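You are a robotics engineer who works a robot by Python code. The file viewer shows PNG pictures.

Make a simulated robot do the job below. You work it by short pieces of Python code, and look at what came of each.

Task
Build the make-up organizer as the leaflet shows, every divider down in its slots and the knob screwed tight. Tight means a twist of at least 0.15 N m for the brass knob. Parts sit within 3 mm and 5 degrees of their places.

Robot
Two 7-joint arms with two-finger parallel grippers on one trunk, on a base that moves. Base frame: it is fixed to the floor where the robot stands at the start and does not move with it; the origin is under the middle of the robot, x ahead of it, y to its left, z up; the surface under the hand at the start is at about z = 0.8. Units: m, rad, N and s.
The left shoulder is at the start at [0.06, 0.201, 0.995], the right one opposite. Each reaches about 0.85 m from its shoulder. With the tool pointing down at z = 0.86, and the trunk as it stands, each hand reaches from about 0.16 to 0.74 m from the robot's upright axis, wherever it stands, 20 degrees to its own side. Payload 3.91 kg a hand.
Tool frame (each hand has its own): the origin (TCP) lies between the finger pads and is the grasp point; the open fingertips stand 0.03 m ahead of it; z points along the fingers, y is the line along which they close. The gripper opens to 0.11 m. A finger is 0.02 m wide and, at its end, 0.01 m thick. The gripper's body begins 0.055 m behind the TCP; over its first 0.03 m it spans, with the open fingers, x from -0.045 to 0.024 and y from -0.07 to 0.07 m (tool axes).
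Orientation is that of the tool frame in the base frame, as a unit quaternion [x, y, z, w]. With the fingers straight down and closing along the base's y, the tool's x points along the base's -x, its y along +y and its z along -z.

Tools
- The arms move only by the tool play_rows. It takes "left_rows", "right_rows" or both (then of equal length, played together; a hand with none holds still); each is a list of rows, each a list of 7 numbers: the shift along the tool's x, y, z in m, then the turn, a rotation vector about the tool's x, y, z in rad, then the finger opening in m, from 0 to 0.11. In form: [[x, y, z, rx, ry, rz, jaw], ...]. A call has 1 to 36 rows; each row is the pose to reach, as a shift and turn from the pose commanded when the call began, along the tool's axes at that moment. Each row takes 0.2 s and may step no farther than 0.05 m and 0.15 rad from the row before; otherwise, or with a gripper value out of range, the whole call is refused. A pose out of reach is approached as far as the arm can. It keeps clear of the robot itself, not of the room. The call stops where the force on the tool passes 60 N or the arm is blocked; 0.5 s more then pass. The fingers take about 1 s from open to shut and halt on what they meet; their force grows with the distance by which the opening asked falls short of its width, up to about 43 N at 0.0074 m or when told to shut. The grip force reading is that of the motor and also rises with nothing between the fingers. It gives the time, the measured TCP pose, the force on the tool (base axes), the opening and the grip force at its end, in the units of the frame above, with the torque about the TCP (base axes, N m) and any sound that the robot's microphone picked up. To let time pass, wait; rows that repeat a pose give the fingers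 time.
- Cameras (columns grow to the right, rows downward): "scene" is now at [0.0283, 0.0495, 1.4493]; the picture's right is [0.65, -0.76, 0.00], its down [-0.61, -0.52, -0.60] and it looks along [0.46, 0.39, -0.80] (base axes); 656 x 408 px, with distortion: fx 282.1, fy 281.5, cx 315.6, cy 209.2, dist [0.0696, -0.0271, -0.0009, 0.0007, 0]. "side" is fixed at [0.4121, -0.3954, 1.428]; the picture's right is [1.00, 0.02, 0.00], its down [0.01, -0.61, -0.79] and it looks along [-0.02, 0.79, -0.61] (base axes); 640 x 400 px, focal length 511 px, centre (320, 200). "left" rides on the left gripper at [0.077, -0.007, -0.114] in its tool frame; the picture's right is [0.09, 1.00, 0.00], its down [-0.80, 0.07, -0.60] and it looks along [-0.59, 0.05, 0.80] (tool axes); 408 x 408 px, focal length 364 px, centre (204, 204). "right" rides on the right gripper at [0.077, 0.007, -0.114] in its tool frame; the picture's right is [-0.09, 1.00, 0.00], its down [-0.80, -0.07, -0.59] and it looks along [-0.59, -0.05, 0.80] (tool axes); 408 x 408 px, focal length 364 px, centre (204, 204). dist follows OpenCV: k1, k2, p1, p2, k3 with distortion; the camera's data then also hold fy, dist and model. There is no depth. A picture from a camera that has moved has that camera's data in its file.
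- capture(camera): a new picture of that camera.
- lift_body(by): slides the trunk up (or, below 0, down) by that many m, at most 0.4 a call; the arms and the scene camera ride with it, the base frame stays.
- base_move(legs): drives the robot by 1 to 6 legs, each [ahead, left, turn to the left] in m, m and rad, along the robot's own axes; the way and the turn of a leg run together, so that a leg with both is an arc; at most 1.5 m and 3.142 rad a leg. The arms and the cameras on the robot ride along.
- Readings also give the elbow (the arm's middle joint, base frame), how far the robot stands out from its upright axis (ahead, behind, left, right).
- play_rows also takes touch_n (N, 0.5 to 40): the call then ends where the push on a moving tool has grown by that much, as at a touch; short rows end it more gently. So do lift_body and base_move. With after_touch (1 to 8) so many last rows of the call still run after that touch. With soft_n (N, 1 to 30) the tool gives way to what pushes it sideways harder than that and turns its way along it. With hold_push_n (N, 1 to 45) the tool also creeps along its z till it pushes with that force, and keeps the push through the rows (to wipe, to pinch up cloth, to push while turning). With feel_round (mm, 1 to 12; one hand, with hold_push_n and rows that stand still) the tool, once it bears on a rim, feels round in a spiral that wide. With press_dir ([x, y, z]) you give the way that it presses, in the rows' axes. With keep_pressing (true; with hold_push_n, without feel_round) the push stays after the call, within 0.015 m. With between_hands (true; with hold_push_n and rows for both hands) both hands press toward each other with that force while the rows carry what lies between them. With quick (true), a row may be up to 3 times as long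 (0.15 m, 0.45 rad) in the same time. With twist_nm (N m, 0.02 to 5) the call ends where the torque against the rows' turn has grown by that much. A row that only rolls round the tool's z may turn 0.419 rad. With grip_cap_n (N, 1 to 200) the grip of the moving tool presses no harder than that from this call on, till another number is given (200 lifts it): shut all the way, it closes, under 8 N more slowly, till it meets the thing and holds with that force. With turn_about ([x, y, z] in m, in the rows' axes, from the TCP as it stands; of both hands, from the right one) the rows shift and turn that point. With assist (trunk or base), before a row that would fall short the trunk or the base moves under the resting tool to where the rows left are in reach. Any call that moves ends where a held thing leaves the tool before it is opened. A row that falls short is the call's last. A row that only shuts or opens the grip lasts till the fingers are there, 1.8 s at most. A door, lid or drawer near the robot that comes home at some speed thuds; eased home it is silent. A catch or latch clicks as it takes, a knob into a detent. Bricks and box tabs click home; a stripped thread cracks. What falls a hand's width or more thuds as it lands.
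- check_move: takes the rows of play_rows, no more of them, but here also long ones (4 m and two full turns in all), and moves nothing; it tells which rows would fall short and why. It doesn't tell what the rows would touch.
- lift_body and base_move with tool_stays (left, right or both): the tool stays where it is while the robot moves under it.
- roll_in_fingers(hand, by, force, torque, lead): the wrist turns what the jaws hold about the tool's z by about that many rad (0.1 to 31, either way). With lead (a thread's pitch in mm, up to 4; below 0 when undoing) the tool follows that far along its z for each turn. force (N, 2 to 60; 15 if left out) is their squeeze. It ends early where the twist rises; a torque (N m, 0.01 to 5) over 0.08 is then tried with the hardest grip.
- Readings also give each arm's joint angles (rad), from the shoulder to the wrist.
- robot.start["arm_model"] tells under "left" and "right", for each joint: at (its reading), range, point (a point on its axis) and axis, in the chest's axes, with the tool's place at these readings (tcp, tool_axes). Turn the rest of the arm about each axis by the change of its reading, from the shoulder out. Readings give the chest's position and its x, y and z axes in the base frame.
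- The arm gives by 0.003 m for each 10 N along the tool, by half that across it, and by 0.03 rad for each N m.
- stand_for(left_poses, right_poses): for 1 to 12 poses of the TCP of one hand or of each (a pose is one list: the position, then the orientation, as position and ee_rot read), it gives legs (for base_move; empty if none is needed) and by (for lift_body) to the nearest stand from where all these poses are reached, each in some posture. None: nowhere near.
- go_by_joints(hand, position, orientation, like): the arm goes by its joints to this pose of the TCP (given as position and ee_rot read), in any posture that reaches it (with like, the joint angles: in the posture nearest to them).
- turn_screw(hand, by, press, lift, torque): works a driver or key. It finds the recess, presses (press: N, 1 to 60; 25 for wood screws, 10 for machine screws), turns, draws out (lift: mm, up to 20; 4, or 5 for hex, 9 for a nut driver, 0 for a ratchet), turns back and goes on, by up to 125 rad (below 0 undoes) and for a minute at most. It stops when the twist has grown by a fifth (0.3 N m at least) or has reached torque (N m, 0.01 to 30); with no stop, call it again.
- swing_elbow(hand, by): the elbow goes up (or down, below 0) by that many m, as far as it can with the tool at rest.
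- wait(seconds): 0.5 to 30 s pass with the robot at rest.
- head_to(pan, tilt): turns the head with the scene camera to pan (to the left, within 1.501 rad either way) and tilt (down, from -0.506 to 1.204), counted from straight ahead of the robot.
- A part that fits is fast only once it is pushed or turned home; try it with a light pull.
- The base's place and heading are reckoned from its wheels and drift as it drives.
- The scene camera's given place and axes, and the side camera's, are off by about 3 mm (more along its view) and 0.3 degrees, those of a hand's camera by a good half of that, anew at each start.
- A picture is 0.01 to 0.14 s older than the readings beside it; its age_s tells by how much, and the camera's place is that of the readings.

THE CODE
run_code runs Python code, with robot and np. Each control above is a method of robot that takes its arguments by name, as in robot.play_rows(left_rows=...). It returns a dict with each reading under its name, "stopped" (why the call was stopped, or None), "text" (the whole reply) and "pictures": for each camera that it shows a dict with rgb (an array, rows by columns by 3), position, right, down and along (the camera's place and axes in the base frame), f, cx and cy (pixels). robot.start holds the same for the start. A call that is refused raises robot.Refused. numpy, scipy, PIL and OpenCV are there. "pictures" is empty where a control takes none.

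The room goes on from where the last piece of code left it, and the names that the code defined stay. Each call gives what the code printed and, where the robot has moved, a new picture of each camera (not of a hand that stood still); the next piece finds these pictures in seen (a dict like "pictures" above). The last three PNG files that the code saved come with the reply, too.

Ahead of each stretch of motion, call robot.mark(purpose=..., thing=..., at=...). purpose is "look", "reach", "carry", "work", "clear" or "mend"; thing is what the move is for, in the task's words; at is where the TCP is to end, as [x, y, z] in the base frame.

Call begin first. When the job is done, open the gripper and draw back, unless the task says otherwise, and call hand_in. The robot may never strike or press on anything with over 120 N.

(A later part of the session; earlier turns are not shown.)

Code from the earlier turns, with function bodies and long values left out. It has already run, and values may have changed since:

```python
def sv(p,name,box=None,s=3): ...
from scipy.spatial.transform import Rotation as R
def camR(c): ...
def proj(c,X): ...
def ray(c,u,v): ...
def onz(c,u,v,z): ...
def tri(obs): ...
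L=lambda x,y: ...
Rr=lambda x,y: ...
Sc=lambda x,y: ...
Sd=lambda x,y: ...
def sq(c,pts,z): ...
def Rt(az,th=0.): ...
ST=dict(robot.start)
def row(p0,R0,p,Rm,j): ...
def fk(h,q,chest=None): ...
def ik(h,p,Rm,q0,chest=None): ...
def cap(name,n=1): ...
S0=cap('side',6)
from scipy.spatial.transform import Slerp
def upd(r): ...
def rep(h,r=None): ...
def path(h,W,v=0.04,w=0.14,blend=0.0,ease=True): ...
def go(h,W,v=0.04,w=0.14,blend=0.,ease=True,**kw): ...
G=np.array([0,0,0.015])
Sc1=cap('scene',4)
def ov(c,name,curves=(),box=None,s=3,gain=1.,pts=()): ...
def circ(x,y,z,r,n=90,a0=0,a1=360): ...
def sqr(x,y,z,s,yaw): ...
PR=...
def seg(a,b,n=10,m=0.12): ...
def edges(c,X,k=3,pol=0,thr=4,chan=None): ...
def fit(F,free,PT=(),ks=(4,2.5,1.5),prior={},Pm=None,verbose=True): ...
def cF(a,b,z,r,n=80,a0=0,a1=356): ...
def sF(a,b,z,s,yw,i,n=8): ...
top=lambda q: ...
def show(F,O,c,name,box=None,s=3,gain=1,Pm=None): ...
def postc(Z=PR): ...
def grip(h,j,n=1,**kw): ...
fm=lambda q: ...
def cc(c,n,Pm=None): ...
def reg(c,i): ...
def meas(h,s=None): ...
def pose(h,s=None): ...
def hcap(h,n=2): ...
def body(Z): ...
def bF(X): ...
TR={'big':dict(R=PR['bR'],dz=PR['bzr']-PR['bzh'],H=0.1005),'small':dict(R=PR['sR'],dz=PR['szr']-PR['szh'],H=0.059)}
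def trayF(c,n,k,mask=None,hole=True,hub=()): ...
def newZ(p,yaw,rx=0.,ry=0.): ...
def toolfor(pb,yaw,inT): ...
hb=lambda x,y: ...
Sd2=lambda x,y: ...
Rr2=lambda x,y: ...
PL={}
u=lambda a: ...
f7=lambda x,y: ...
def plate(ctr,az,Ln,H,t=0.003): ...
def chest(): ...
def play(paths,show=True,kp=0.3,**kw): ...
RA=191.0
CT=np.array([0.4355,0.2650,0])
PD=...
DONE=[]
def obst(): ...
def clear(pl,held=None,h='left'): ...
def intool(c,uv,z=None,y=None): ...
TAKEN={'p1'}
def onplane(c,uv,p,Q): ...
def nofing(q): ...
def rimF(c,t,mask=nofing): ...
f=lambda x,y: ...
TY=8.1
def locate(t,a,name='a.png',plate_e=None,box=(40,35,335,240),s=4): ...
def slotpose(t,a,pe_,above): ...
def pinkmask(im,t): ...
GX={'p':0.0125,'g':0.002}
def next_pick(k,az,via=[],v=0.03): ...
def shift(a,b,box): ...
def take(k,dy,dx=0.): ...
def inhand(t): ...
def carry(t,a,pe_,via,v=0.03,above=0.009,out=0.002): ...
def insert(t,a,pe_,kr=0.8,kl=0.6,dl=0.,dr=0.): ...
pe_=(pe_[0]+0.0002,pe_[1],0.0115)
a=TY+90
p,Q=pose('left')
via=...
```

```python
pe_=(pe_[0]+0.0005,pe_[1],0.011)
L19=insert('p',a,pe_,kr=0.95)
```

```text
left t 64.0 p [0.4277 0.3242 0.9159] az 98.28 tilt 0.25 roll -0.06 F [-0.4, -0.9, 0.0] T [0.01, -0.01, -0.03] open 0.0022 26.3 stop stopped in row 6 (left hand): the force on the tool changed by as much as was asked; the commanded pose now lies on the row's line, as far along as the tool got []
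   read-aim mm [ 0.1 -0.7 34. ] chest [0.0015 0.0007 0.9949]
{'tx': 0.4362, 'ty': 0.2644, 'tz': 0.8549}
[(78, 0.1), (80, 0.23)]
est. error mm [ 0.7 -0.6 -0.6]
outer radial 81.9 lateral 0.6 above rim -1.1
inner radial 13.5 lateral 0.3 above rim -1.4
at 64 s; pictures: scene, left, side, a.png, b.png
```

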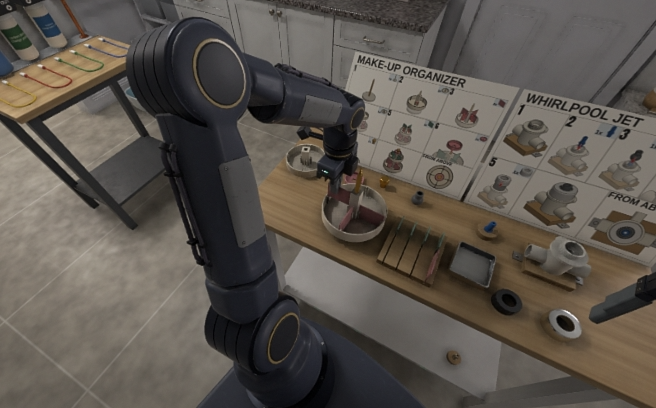

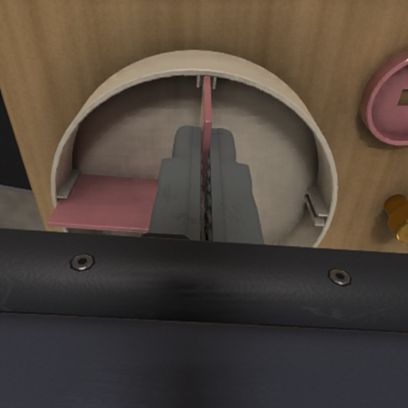

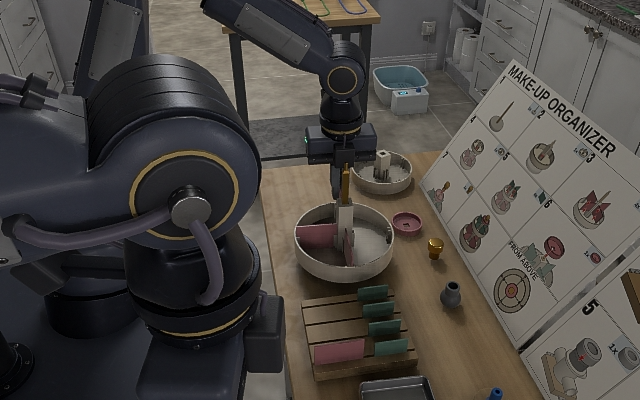

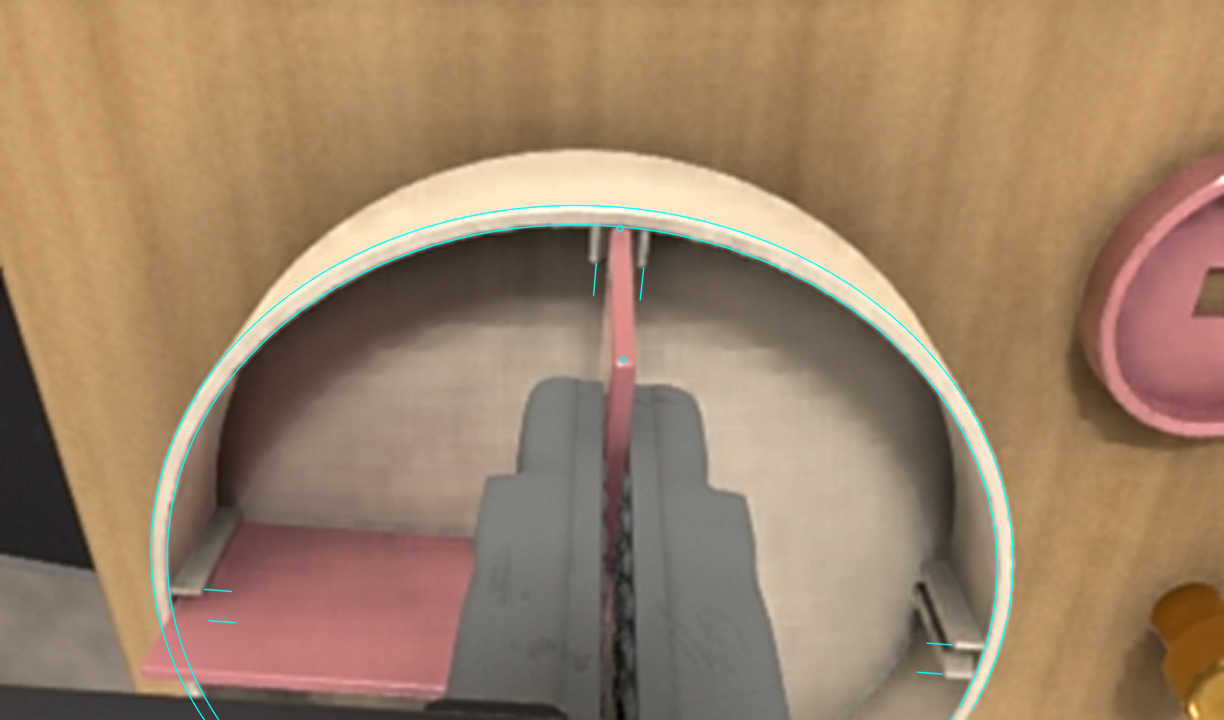

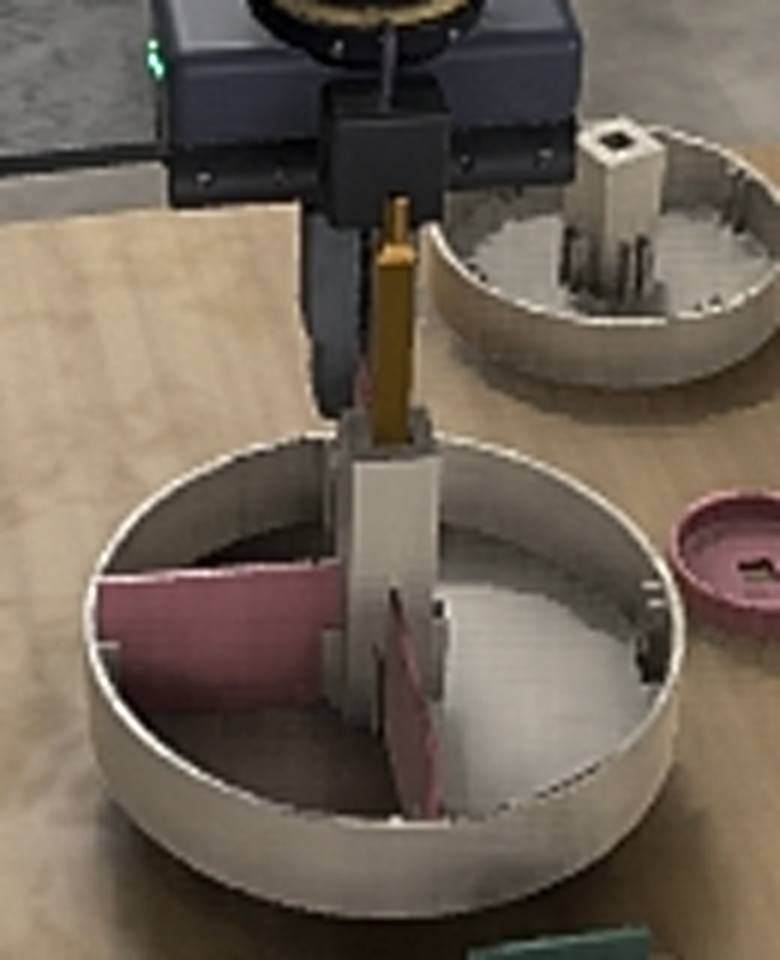

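```python
ov(L19,'c.png',[],(185,60,230,100),16,1.3)
p,Q=pose('left');d=-0.0008*u(a)-0.0002*u(a+90)
e=p+d;e[2]=0.882
r=go('left',[(p+d,Rt(a),0),(p+d-[0,0,0.001],Rt(a),0),(e,Rt(a),0)],v=0.003,ease=True,touch_n=4)
L20=locate('p',a,plate_e=pe_,box=(0,0,408,240),s=3)
```

```text
left t 67.3 p [0.4283 0.3224 0.8871] az 98.19 tilt -0.33 roll 0.14 F [-0.3, -0.5, -0.2] T [0.02, 0.02, 0.0] open 0.0022 26.6 stop stopped in row 14 (left hand): the force on the tool changed by as much as was asked; the commanded pose now lies on the row's line, as far along as the tool got []
   read-aim mm [ 1.  -1.6  5.2] chest [0.0015 0.0007 0.9948]
{'tx': 0.4369, 'ty': 0.263, 'tz': 0.857}
[(67, 0.09), (70, 0.26)]
est. error mm [ 1.4 -2.   1.5]
outer radial 80.9 lateral 0.4 above rim -32.2
inner radial 12.5 lateral 0.3 above rim -31.8
at 67 s; pictures: scene, left, side, c.png, a.png
```

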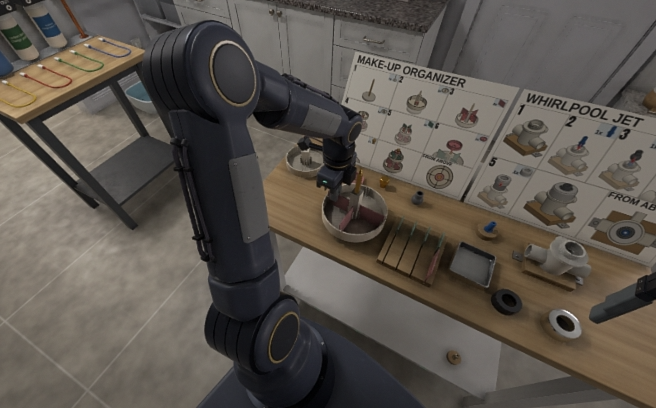

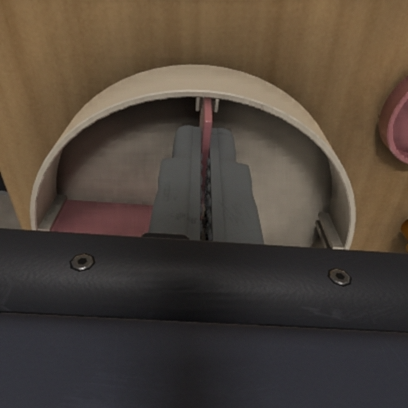

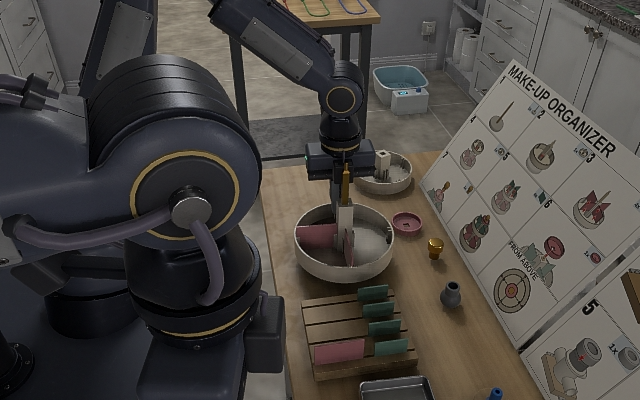

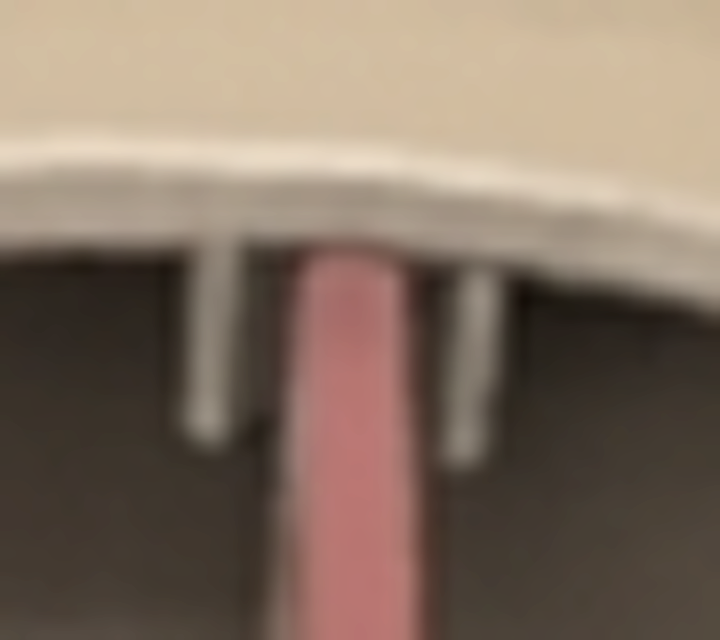

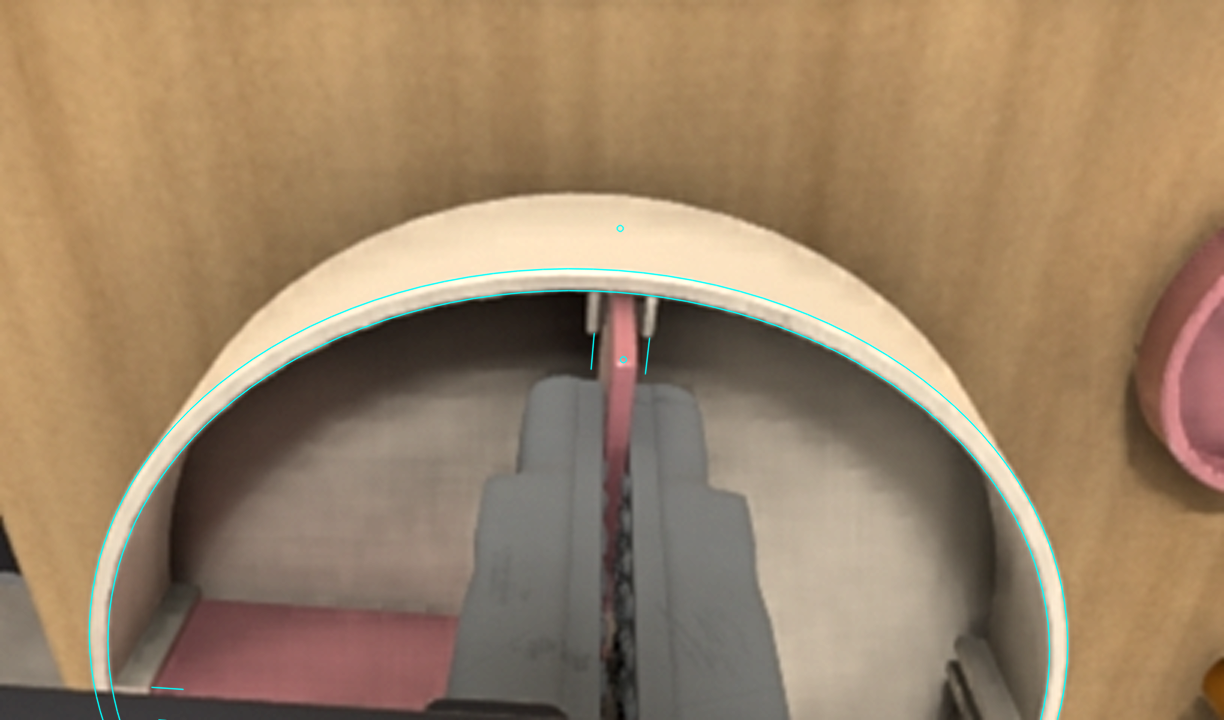

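```python
DONE.append(('p',TY+90));PD['p']['Ro']=0.0812
cs,ck=cc(S0,'side'),cc(Sc1,'scene')
A_=tri([(cs,419,184),(ck,329,155)])[0];B_=tri([(cs,513,59),(ck,355.5,51.5)])[0];C_=onz(cs,518,353,A_[2]);print(A_,B_,C_)
LEAF=np.array([A_+(B_-A_)*i+(C_-A_)*j for i in np.linspace(0,1,25) for j in np.linspace(0,1.5,50)])
_ob=obst
def obst():
    o=_ob();o['leaflet']=LEAF;return o
az=RA-180;via=[(CT+0.085*u(60)+[0,0,0.935],Rt(65),0.022),(CT+0.09*u(10)+[0,0,0.935],Rt(20),0.022),((0.52,0.17,0.935),Rt(az),0.022)]
g=PL['p4']+GX['p']*u(az)+[0,0,0.012]
p0,R0=pose('left')
t=robot.check_move(left_rows=[row(p0,R0,*x) for x in via+[(g,Rt(az),0.022),(g+[0.08,0.1,0.08],Rt(az),0.022),(CT+0.06*u(TY)+[0,0,0.94],Rt(TY),0.022),(CT+0.06*u(TY)+[0,0,0.885],Rt(TY),0.022)]])['text'];print(t)
assert 'every row' in t
L21=next_pick('p4',az,via)
```

```text
[0.5987 0.4794 0.8026] [0.7472 0.5163 1.063 ] [0.6877 0.0624 0.8026]
every row is in reach
left t 68.5 p [0.4286 0.3225 0.887 ] az 98.19 tilt -0.33 roll 0.14 F [0.0, 0.0, 0.1] T [0.0, 0.01, -0.01] open 0.022 0.0 stop None []
25 rows [(5.6, ('wrist', 'post')), (10.3, ('f2', 'p@98')), (10.4, ('body', 'post')), (10.9, ('f1', 'p@98')), (11.0, ('f1', 'p4')), (11.0, ('f2', 'p4')), (11.3, ('f1', 'rim'))]
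left t 73.8 p [0.436  0.0363 0.8683] az 10.78 tilt -0.07 roll -0.47 F [0.1, 0.2, 1.0] T [0.02, 0.02, 0.0] open 0.022 0.0 stop None []
   read-aim mm [-3.6 -0.2 -0.2] chest [0.0022 0.0002 0.9945]
at 74 s; pictures: scene, left, side, a.png
```

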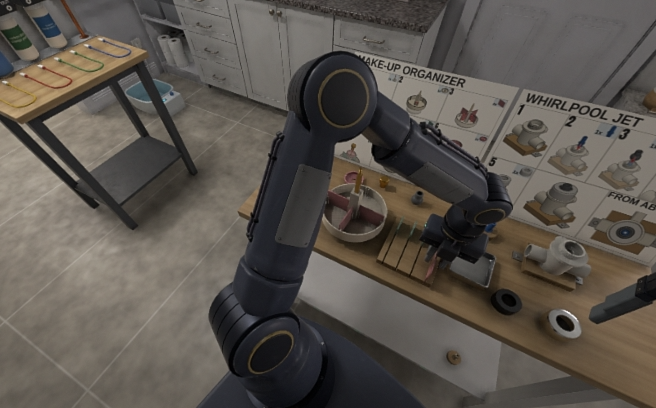

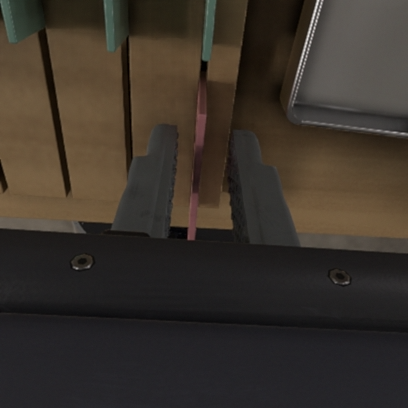

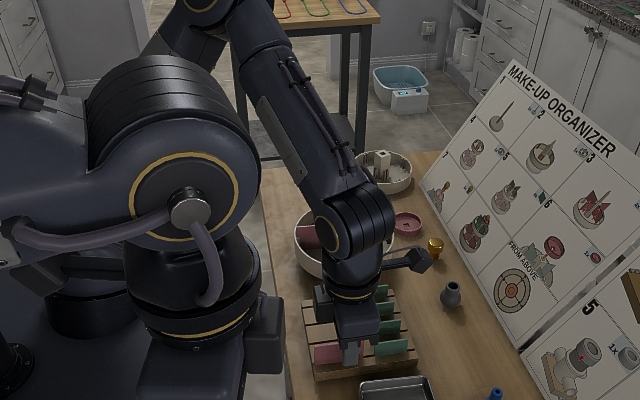

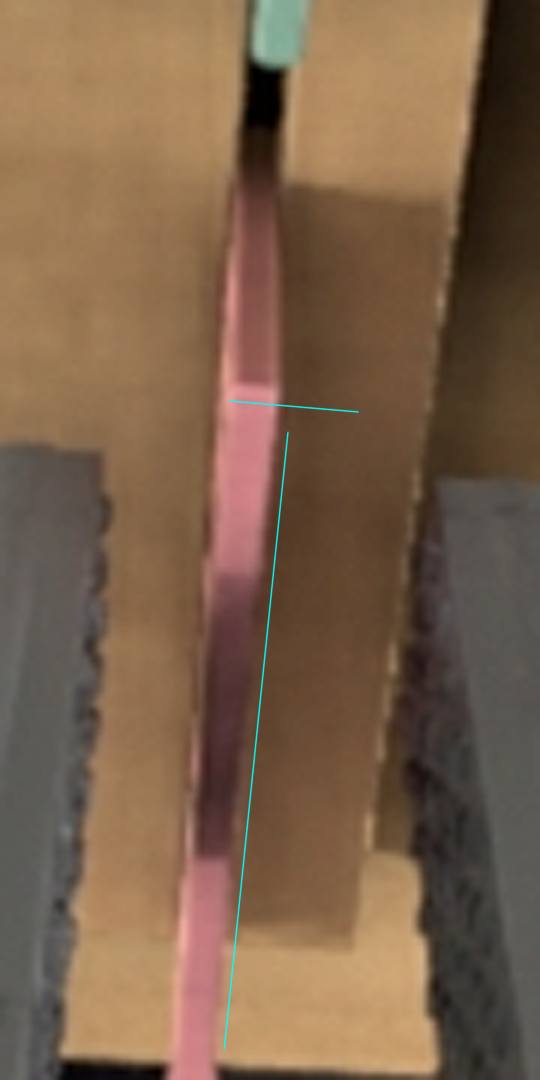

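```python
pe_=take('p4',-0.0015,0.0005)
a=TY;p,Q=pose('left')
L22=carry('p',a,pe_,[(p+[0,0,0.068],None,0),((0.52,0.17,0.945),Rt(a),0),(CT+0.075*u(a)-0.01*u(a+90)+[0,0,0.942],Rt(a),0)],out=0.0015)
```

```text
left t 74.6 p [0.4383 0.0375 0.869 ] az 10.78 tilt 0.01 roll -0.11 F [-0.3, 0.2, 0.1] T [-0.01, 0.02, -0.03] open 0.0149 0.1 stop None []
   read-aim mm [-0.5 -0.5  0.5] chest [0.0022 0.0002 0.9945]
left t 76.1 p [0.4381 0.036  0.8688] az 10.91 tilt 0.02 roll -0.23 F [1.3, 1.6, 2.6] T [0.06, 0.03, -0.02] open 0.0019 27.1 stop None []
plate outer edge x 0.022 33.8
15 rows [(2.3, ('held', 'hub')), (9.4, ('held', 'rim')), (10.6, ('body', 'post')), (10.6, ('held', 'post')), (14.8, ('held', 'g4')), (15.7, ('wrist', 'post')), (18.1, ('held', 'p@278'))]
left t 79.4 p [0.497  0.2718 0.9277] az 8.26 tilt -0.22 roll -0.13 F [0.1, 0.3, -0.5] T [-0.01, 0.02, 0.0] open 0.0019 27.0 stop None []
   read-aim mm [ 1.8 -0.3  0.3] chest [ 0.0017 -0.0006  0.9944]
{'tx': 0.435, 'ty': 0.2646, 'tz': 0.8559}
[(74, 0.14), (83, 0.44)]
est. error mm [-0.5 -0.4  0.4]
outer radial 83.1 lateral -0.8 above rim 8.3
inner radial 14.7 lateral -0.9 above rim 8.5
at 79 s; pictures: scene, left, side, a.png
```

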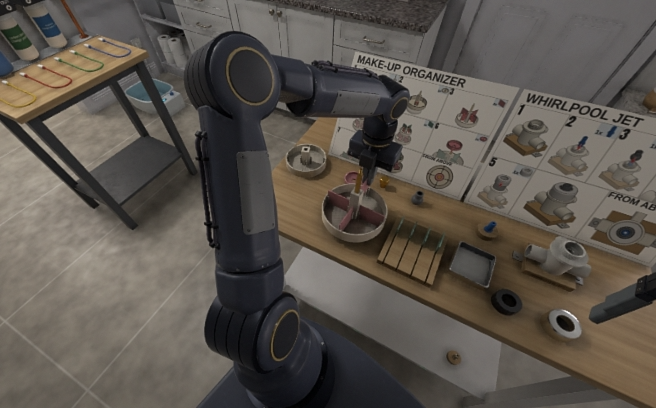

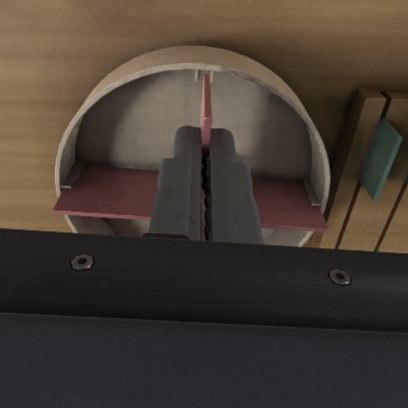

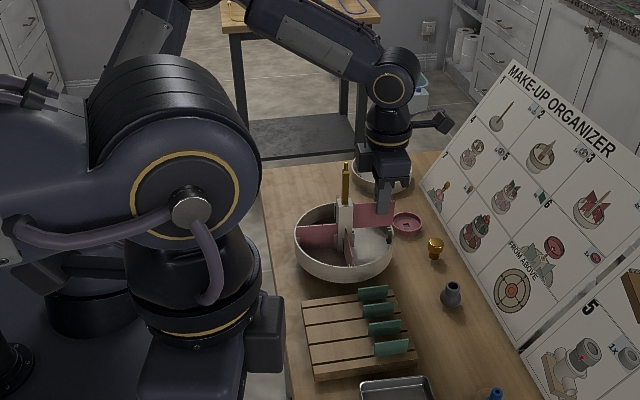

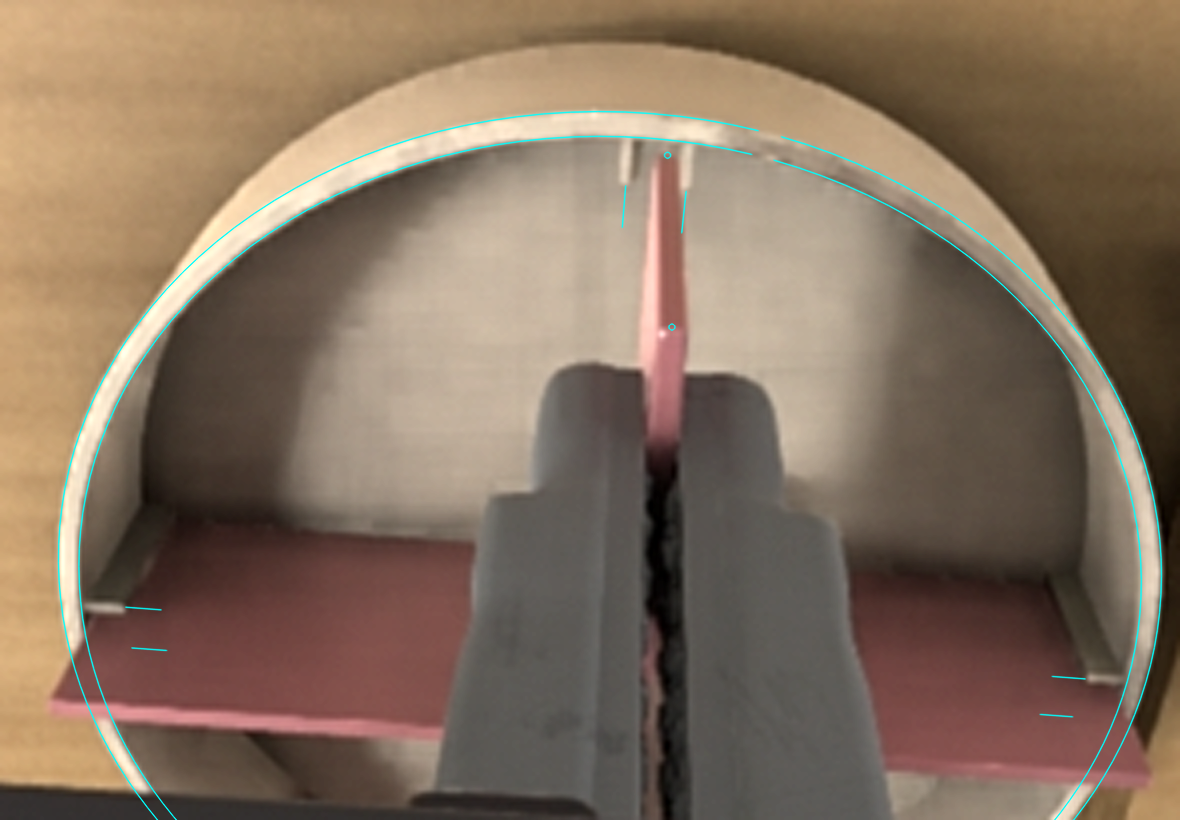

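```python
def insert(t,a,pe_,kr=1.0,kl=0.6,dl=0.,dr=0.):
    D=PD[t];p,Q=pose('left');pt,Qt=slotpose(t,a,pe_,0.005);d=pt-p
    d=u(a)*((d@u(a))*kr+dr)+u(a+90)*((d@u(a+90))*kl+dl)+[0,0,min(d[2],-0.001)]
    e=p+d;e[2]=slotpose(t,a,pe_,D['zf']-D['zr']-0.004)[0][2]
    r=go('left',[(p+d,Qt,0),(e,Qt,0)],v=0.0035,ease=False,touch_n=4)
    c=locate(t,a,plate_e=pe_,box=(0,0,408,240),s=3);S=cap('side',2);ov(S,'b.png',[],(280,130,410,290),6,1.3);return c
L23=insert('p',a,pe_)
```

```text
left t 82.7 p [0.4933 0.2731 0.8875] az 7.68 tilt 0.08 roll 0.46 F [0.0, 0.6, -0.2] T [0.0, 0.01, 0.01] open 0.0019 26.3 stop stopped in row 13 (left hand): the force on the tool changed by as much as was asked; the commanded pose now lies on the row's line, as far along as the tool got []
   read-aim mm [-0.9  0.5  4.7] chest [ 0.0017 -0.0006  0.9943]
{'tx': 0.4348, 'ty': 0.2651, 'tz': 0.8563}
[(64, 0.16), (72, 0.46)]
est. error mm [-0.7  0.1  0.8]
outer radial 81.1 lateral -0.6 above rim -32.0
inner radial 12.8 lateral -0.1 above rim -32.1
at 83 s; pictures: scene, left, side, a.png, b.png
```

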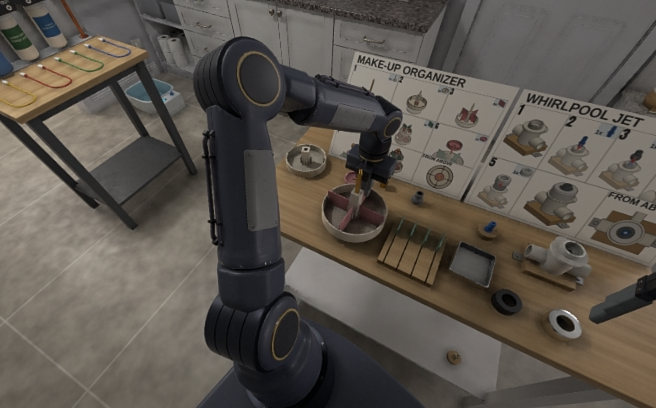

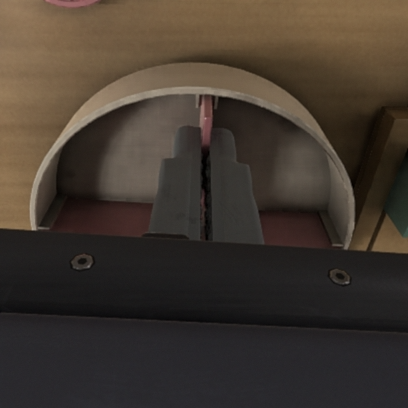

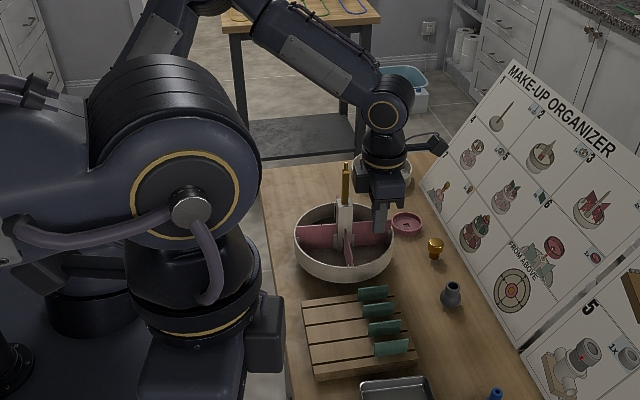

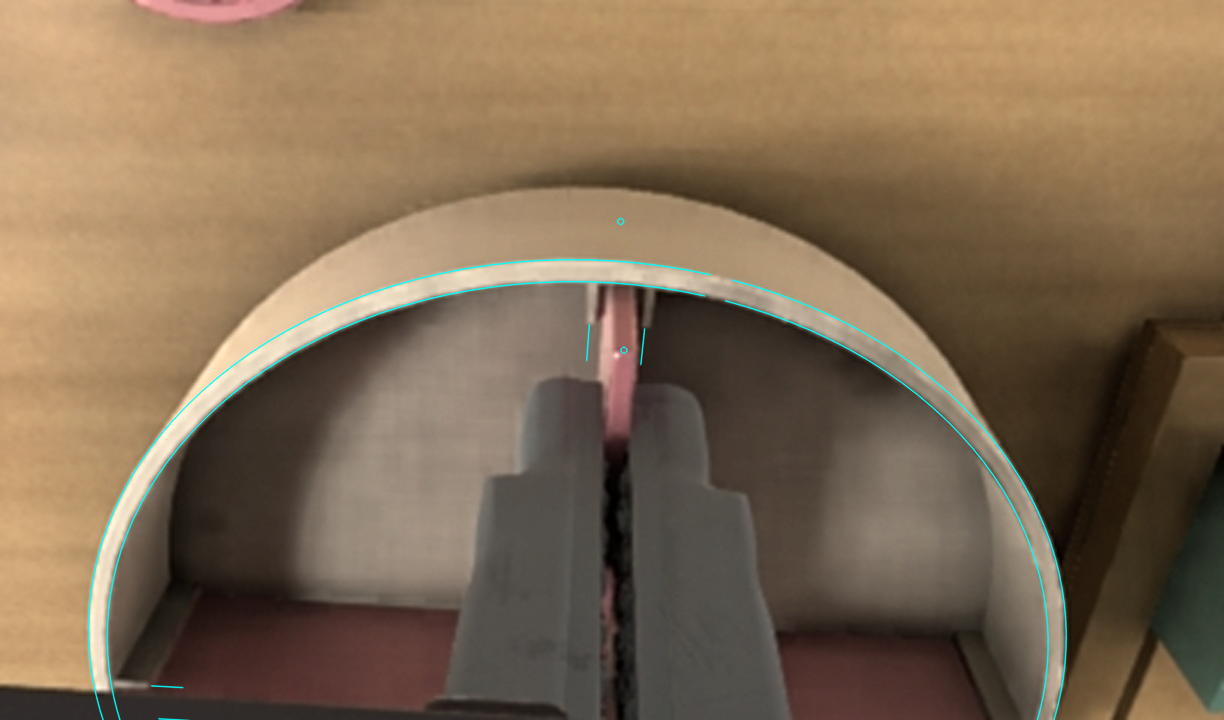

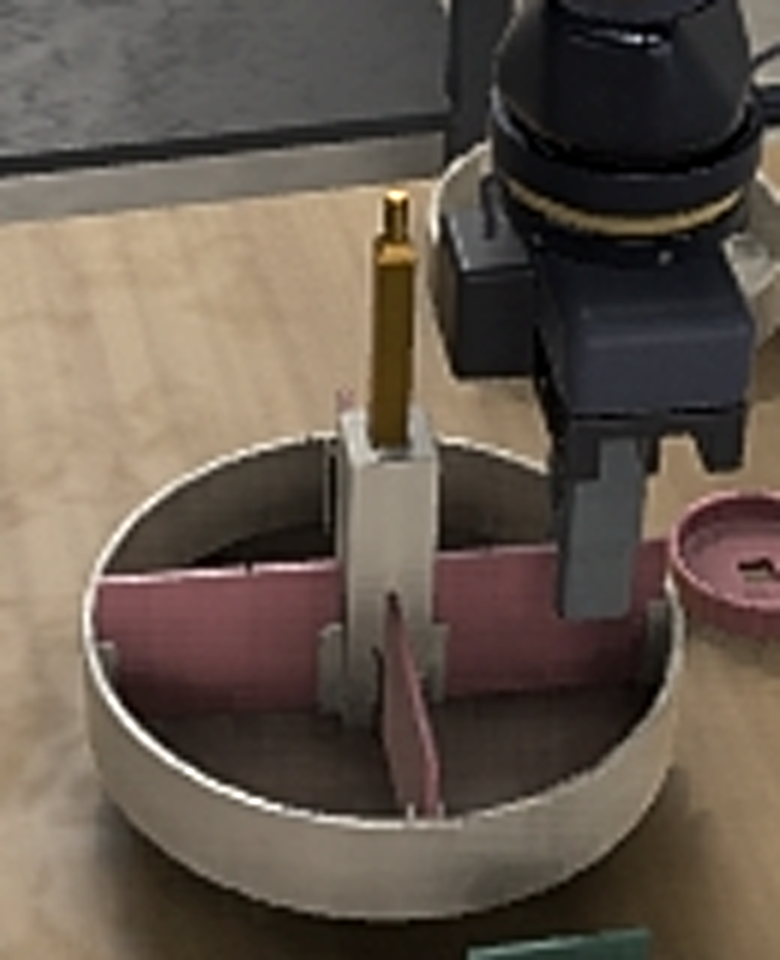

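```python
DONE.append(('p',TY))
p0,R0=pose('left');sm=np.array([PR['sx'],PR['sy'],PR['szh']])
for a1 in(32.4,122.4):
    Rg=Rt(a1,30);g=sm-[0,0,0.008]-Rg.apply(G)
    W=[(p0+[0,0,0.05],R0),(g+[0,0,0.05],Rg),(g,Rg),(g+[0,0,0.2],Rg),(CT+[0,0,1.08],Rt(a1-24.3,30)),(CT+[0,0,0.985],Rt(a1-24.3,30))]
    print(robot.check_move(left_rows=[row(p0,R0,*x,0.04) for x in W])['text'])
    q=np.array(ST['left_joint angles'])
    for p,r_ in W:q,e=ik('left',p,r_,q);print(q.round(2),round(e,2))
```

```text
every row is in reach
[ 0.3   0.49  0.35  1.56 -0.55  1.18 -2.76] 0.0
[ 0.59  0.42  0.11  1.58 -0.7   0.52 -2.66] 0.0
[ 0.56  0.51  0.03  1.61 -0.77  0.39 -2.57] 0.0
[ 0.53  0.27  0.17  1.33 -0.52  0.92 -2.85] 0.0
[ 0.3  -0.09  0.42  1.88 -0.52  0.9  -2.73] 0.0
[ 0.33  0.02  0.37  2.1  -0.75  0.61 -2.52] 0.0
every row is in reach
[ 0.3   0.49  0.35  1.56 -0.55  1.18 -2.76] 0.0
[ 0.22  0.81 -0.21  0.98 -0.7   1.4  -1.18] 0.0
[ 0.25  0.88 -0.21  1.02 -0.7   1.31 -1.13] 0.0
[ 0.16  0.75 -0.21  0.65 -0.71  1.76 -1.41] 0.0
[-0.28  0.33  0.04  1.52 -0.8   1.69 -1.03] 0.0
[-0.22  0.41  0.02  1.72 -0.83  1.44 -0.88] 0.0
at 83 s; pictures: scene, side
```

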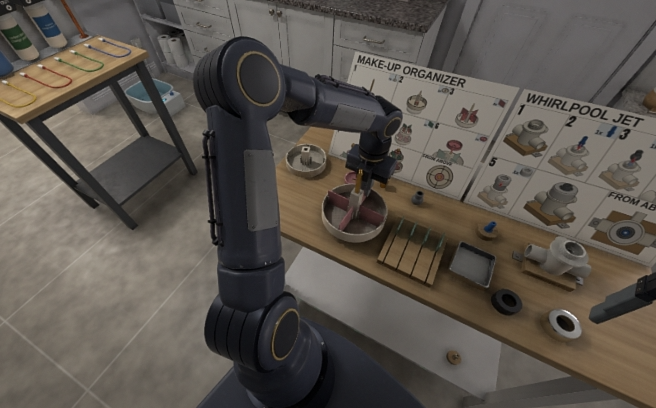

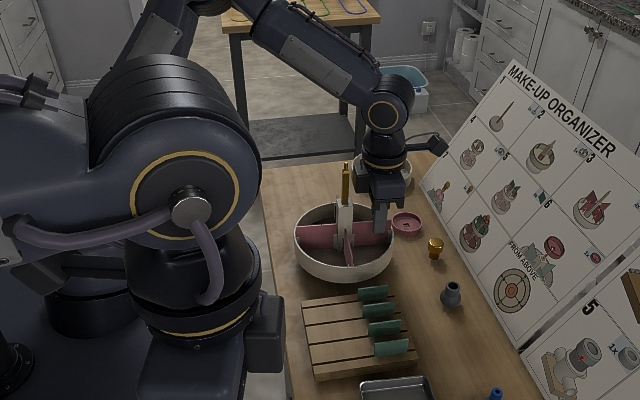

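```python
p,Q=pose('left')
robot.mark(purpose='clear',thing='pink divider',at=list(p+[0,0,0.04]))
grip('left',0.022)
Rg=Rt(32.4,30);g=sm-[0,0,0.008]-Rg.apply(G)
pl=path('left',[(p+[0.008,0,0.045],None,0.022),((0.515,0.39,0.935),Rt(18,5),0.035),(g+[0,0,0.055],Rg,0.044),(g+[0,0,0.035],Rg,0.044),(g+[0,0,0.033],Rg,0.044)],v=0.03,blend=2)
assert clear(pl)>1.5
robot.mark(purpose='reach',thing='small tray',at=list(g))
r=play({'left':pl})
L24=hcap('left',3);Z=newZ(sm,32.4);Ft=trayF(L24,'left','small',fm,hub=(0,1,2,3))
O=fit(Ft,['tx','ty','tz','tyaw'],Pm=Z,ks=(7,4,2,1.5));show(Ft,O,L24,'a.png',(70,30,340,240),4,1.3,Pm=Z)
S24=cap('side',4);Sc24=cap('scene',4)
mdl=sum([plate(CT+0.0473*u(a)+[0,0,0.8235+0.0512],a,0.0684,0.0512,0)[:1] for _,a in DONE],[])
ov(cc(S24,'side'),'b.png',mdl,(285,160,405,290),8,1.3);ov(cc(Sc24,'scene'),'c.png',[],(315,165,395,250),12,1.5)
```

```text
left t 84.0 p [0.4937 0.2736 0.888 ] az 7.68 tilt 0.08 roll 0.46 F [0.8, -0.5, 0.3] T [0.02, -0.03, 0.0] open 0.0219 0.1 stop None []
13 rows [(4.0, ('wrist', 'post')), (9.1, ('body', 'post')), (10.3, ('f2', 'p@8')), (11.4, ('f1', 'p@8')), (12.1, ('f1', 'rim')), (12.2, ('f2', 'rim')), (23.4, ('body', 'hub'))]
left t 87.0 p [0.5148 0.5074 0.8977] az 32.68 tilt 29.82 roll -0.44 F [-0.5, 0.3, -0.1] T [0.01, -0.02, 0.02] open 0.0447 0.0 stop None []
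   read-aim mm [-1.  -0.8  1.2] chest [ 0.0016 -0.0003  0.9944]
{'tx': 0.5215, 'ty': 0.5106, 'tz': 0.857, 'tyaw': 32.4421}
[(54, 0.1), (10, 0.2), (11, 0.49), (10, 0.66), (9, 0.23), (10, 0.1), (12, 0.11), (10, 0.39), (12, 0.22)]
at 87 s; pictures: scene, left, side, a.png, b.png, c.png
```

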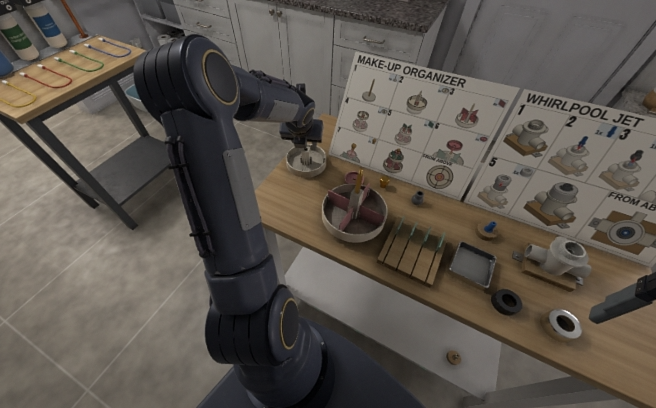

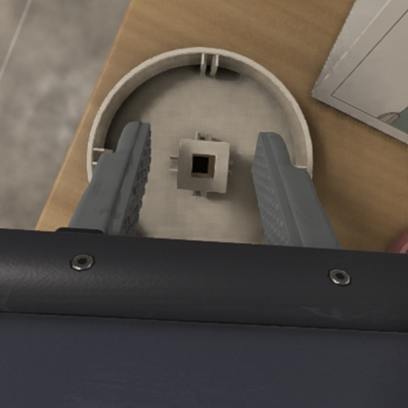

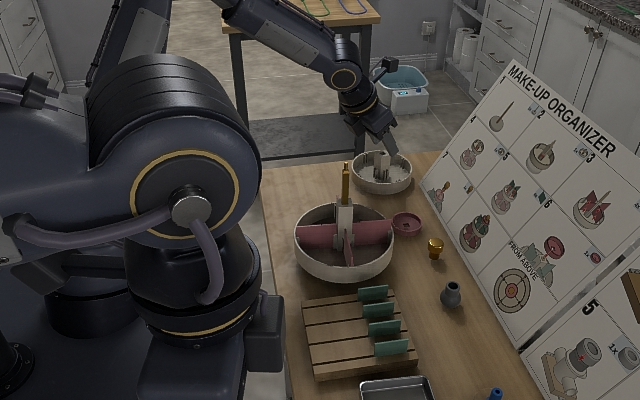

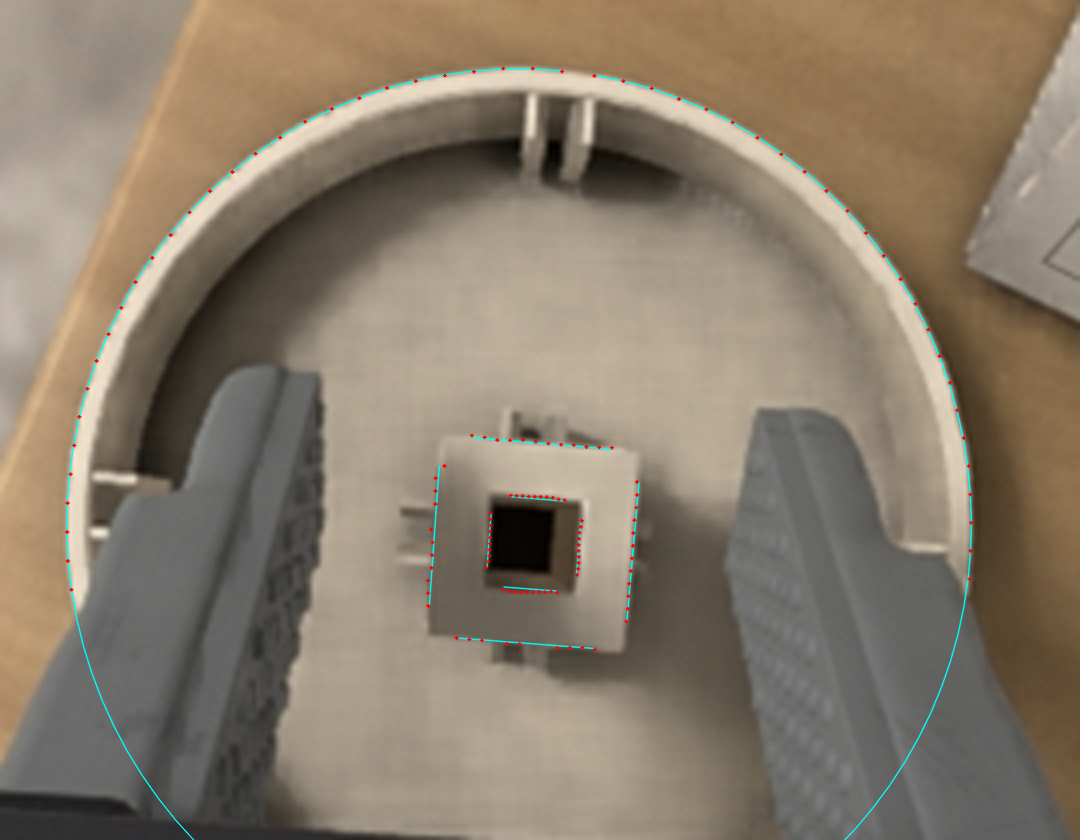

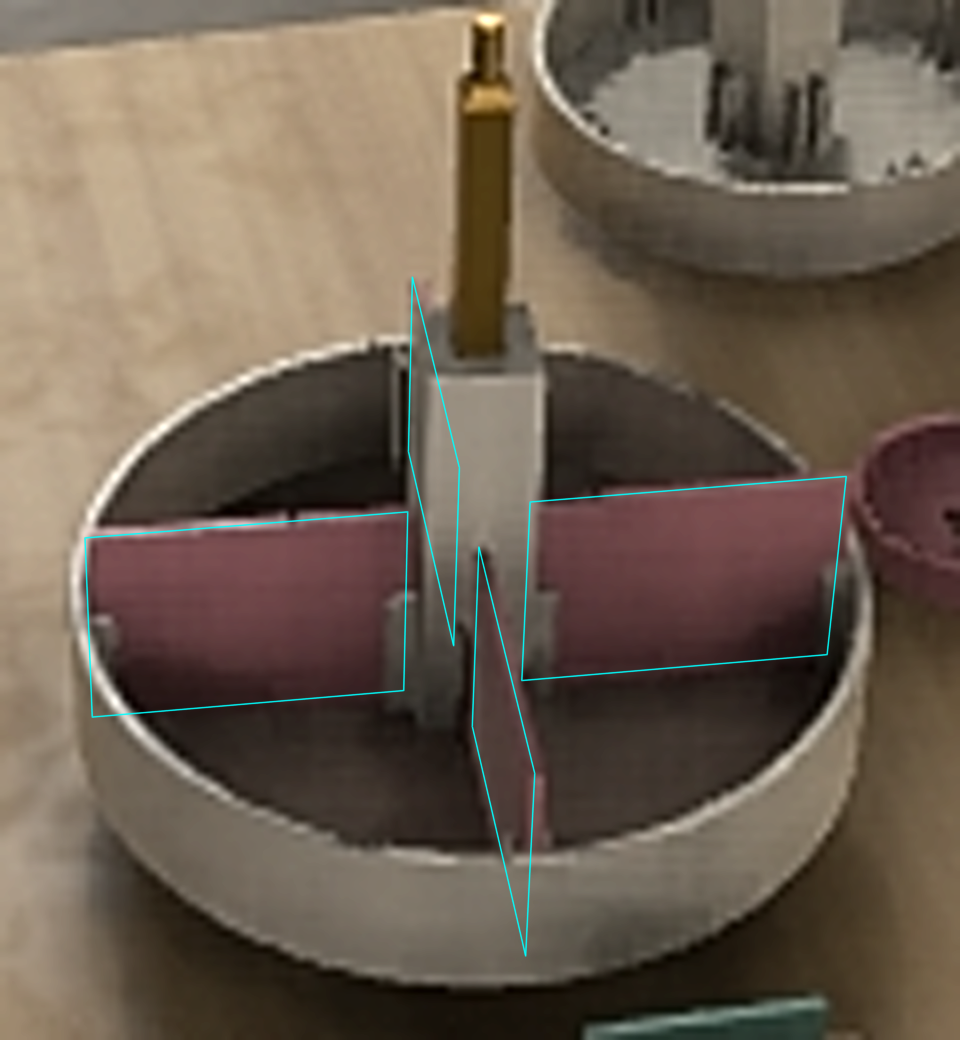

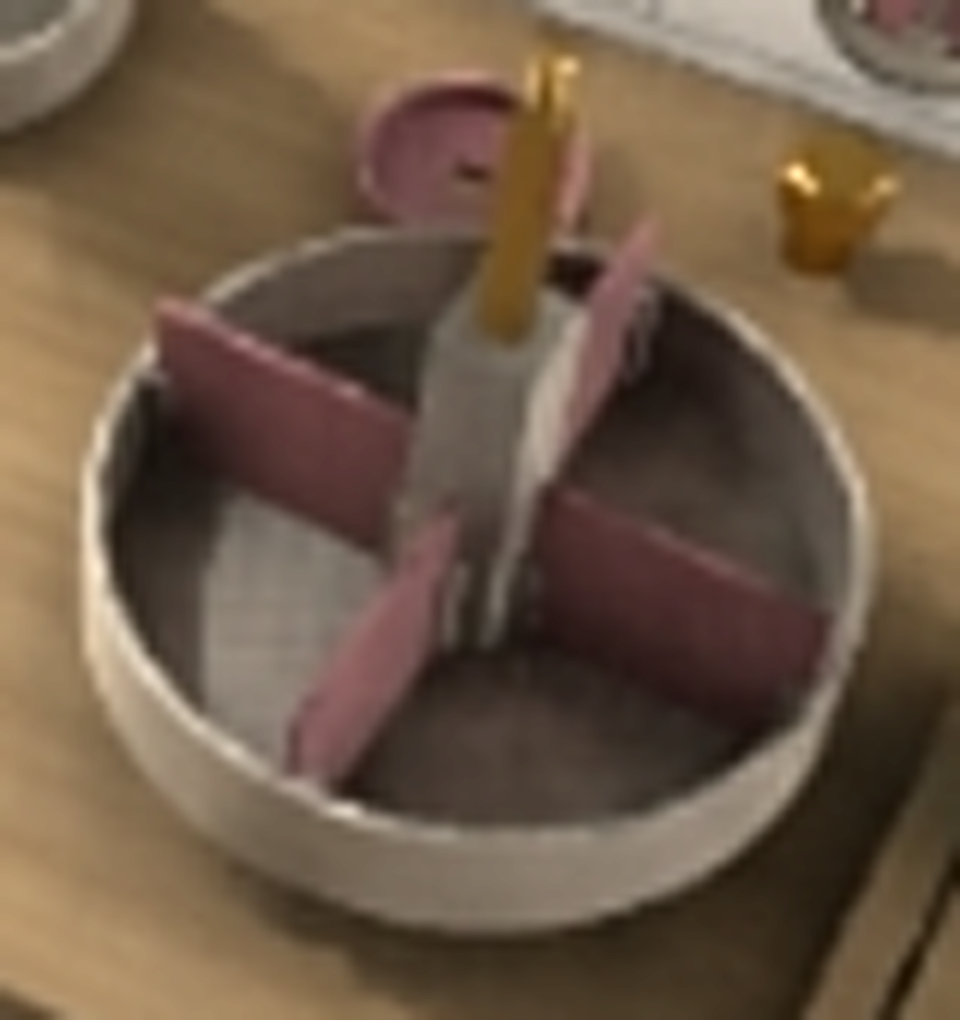

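```python
Zs=dict(Z);Zs.update(Ri=PR['sR']-0.003,zr=Z['tz']+TR['small']['dz'],zf=0.803)
fit([(L24,'left',lambda Z:circ(Z['tx'],Z['ty'],Z['zr'],Z['Ri'],160,0,358),-1,lambda q:q[:,1]<150)],['Ri'],Pm=Zs)
fit([(L24,'left',lambda Z:circ(Z['tx'],Z['ty'],Z['zf'],Z['Ri'],160,0,358),0,lambda q:q[:,1]<150)],['zf'],Pm=Zs);print(Zs['zr']-Zs['zf'])
hub=np.array([Z['tx'],Z['ty'],Z['tz']]);g=hub-[0,0,0.008]-Rg.apply(G)
go('left',[(g+[0,0,0.004],Rg,0.04),(g,Rg,0.04)],v=0.015)
r=grip('left',0.0,grip_cap_n=35);assert 0.021<r['left_opening']<0.026
L25=hcap('left');Z=newZ(hub,32.4);Ft=trayF(L25,'left','small',fm,hub=(1,3))
O=fit(Ft,['tx','ty','tz','tyaw'],Pm=Z,ks=(7,4,2,1.5))
p,Q=pose('left');pb,Qb=body(Z);inS=(Q.inv().apply(pb-p),Q.inv()*Qb);print('in tool',inS[0],inS[1].as_matrix())
assert abs(inS[0][1])<0.001
pt,Qt=toolfor([*CT[:2],0.997+0.059+0.008],8.1,inS)
pe,_=toolfor([*CT[:2],0.92+0.059],8.1,inS)
robot.mark(purpose='carry',thing='small tray',at=list(pe))
w2=p+(pt-p)*0.4;w2[2]=pt[2]+0.012
w3=p+(pt-p)*0.93;w3[2]=pt[2]+0.008
pl=path('left',[(p+[0,0,0.07],Q,0),(w2,Slerp([0,1],R.concatenate([Q,Qt]))(0.4),0),(w3,Qt,0),(pt+[0,0,0.003],Qt,0),(pt+[0,0,0.001],Qt,0),(pt,Qt,0)],v=0.03,blend=2.5)
r=play({'left':pl})
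L26=hcap('left',4);p,Q=pose('left');Z=newZ(p+Q.apply(inS[0]),8.1);Ft=trayF(L26,'left','small',fm,hole=False)
fit(Ft,['tx','ty','tz'],Pm=Z);pb,Qb=body(Z)
PR.update(px=CT[0],py=CT[1],ps=0.0102,pyaw=8.1)
ov(cc(L26,'left'),'a.png',[pb+Qb.apply(sqr(0,0,z,PR['ho'],0)) for z in(0,-0.059)]+postc()[1:3],(180,135,230,185),18,1.5)
ov(L26,'b.png',[],(180,135,230,185),18,1.5)
```

```text
{'Ri': 0.0618}
[(73, 0.22)]
{'zf': 0.7998}
[(63, 0.28)]
0.024944239219383935
left t 88.3 p [0.5157 0.5062 0.8625] az 32.74 tilt 30.45 roll 0.00 F [-0.3, -0.5, 0.2] T [0.03, 0.02, 0.04] open 0.0416 0.0 stop None []
   read-aim mm [ 0.5 -0.4  0.5] chest [ 0.0016 -0.0003  0.9944]
left t 89.2 p [0.5153 0.5065 0.8626] az 32.72 tilt 30.31 roll 0.08 F [0.6, 0.3, -0.1] T [-0.01, -0.06, 0.0] open 0.0238 26.1 stop None []
{'tx': 0.5208, 'ty': 0.5101, 'tz': 0.8581, 'tyaw': 32.1574}
[(65, 0.1), (10, 0.15), (10, 0.43), (12, 0.4), (10, 0.31), (10, 0.72), (12, 0.27)]
in tool [ 0.0036 -0.0001  0.0068] [[ 0.8637  0.0067  0.504 ]
 [ 0.0078 -1.      0.    ]
 [ 0.504   0.0039 -0.8637]]
left t 92.9 p [0.4271 0.2615 1.0686] az 8.43 tilt 30.58 roll 0.05 F [0.1, 0.1, -1.1] T [0.02, 0.02, 0.0] open 0.0238 34.4 stop None []
   read-aim mm [-1.5 -1.8  0.3] chest [ 0.0012 -0.0007  0.9944]
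{'tx': 0.4347, 'ty': 0.2639, 'tz': 1.0647}
[(65, 0.09)]
at 93 s; pictures: scene, left, side, a.png, b.png
```

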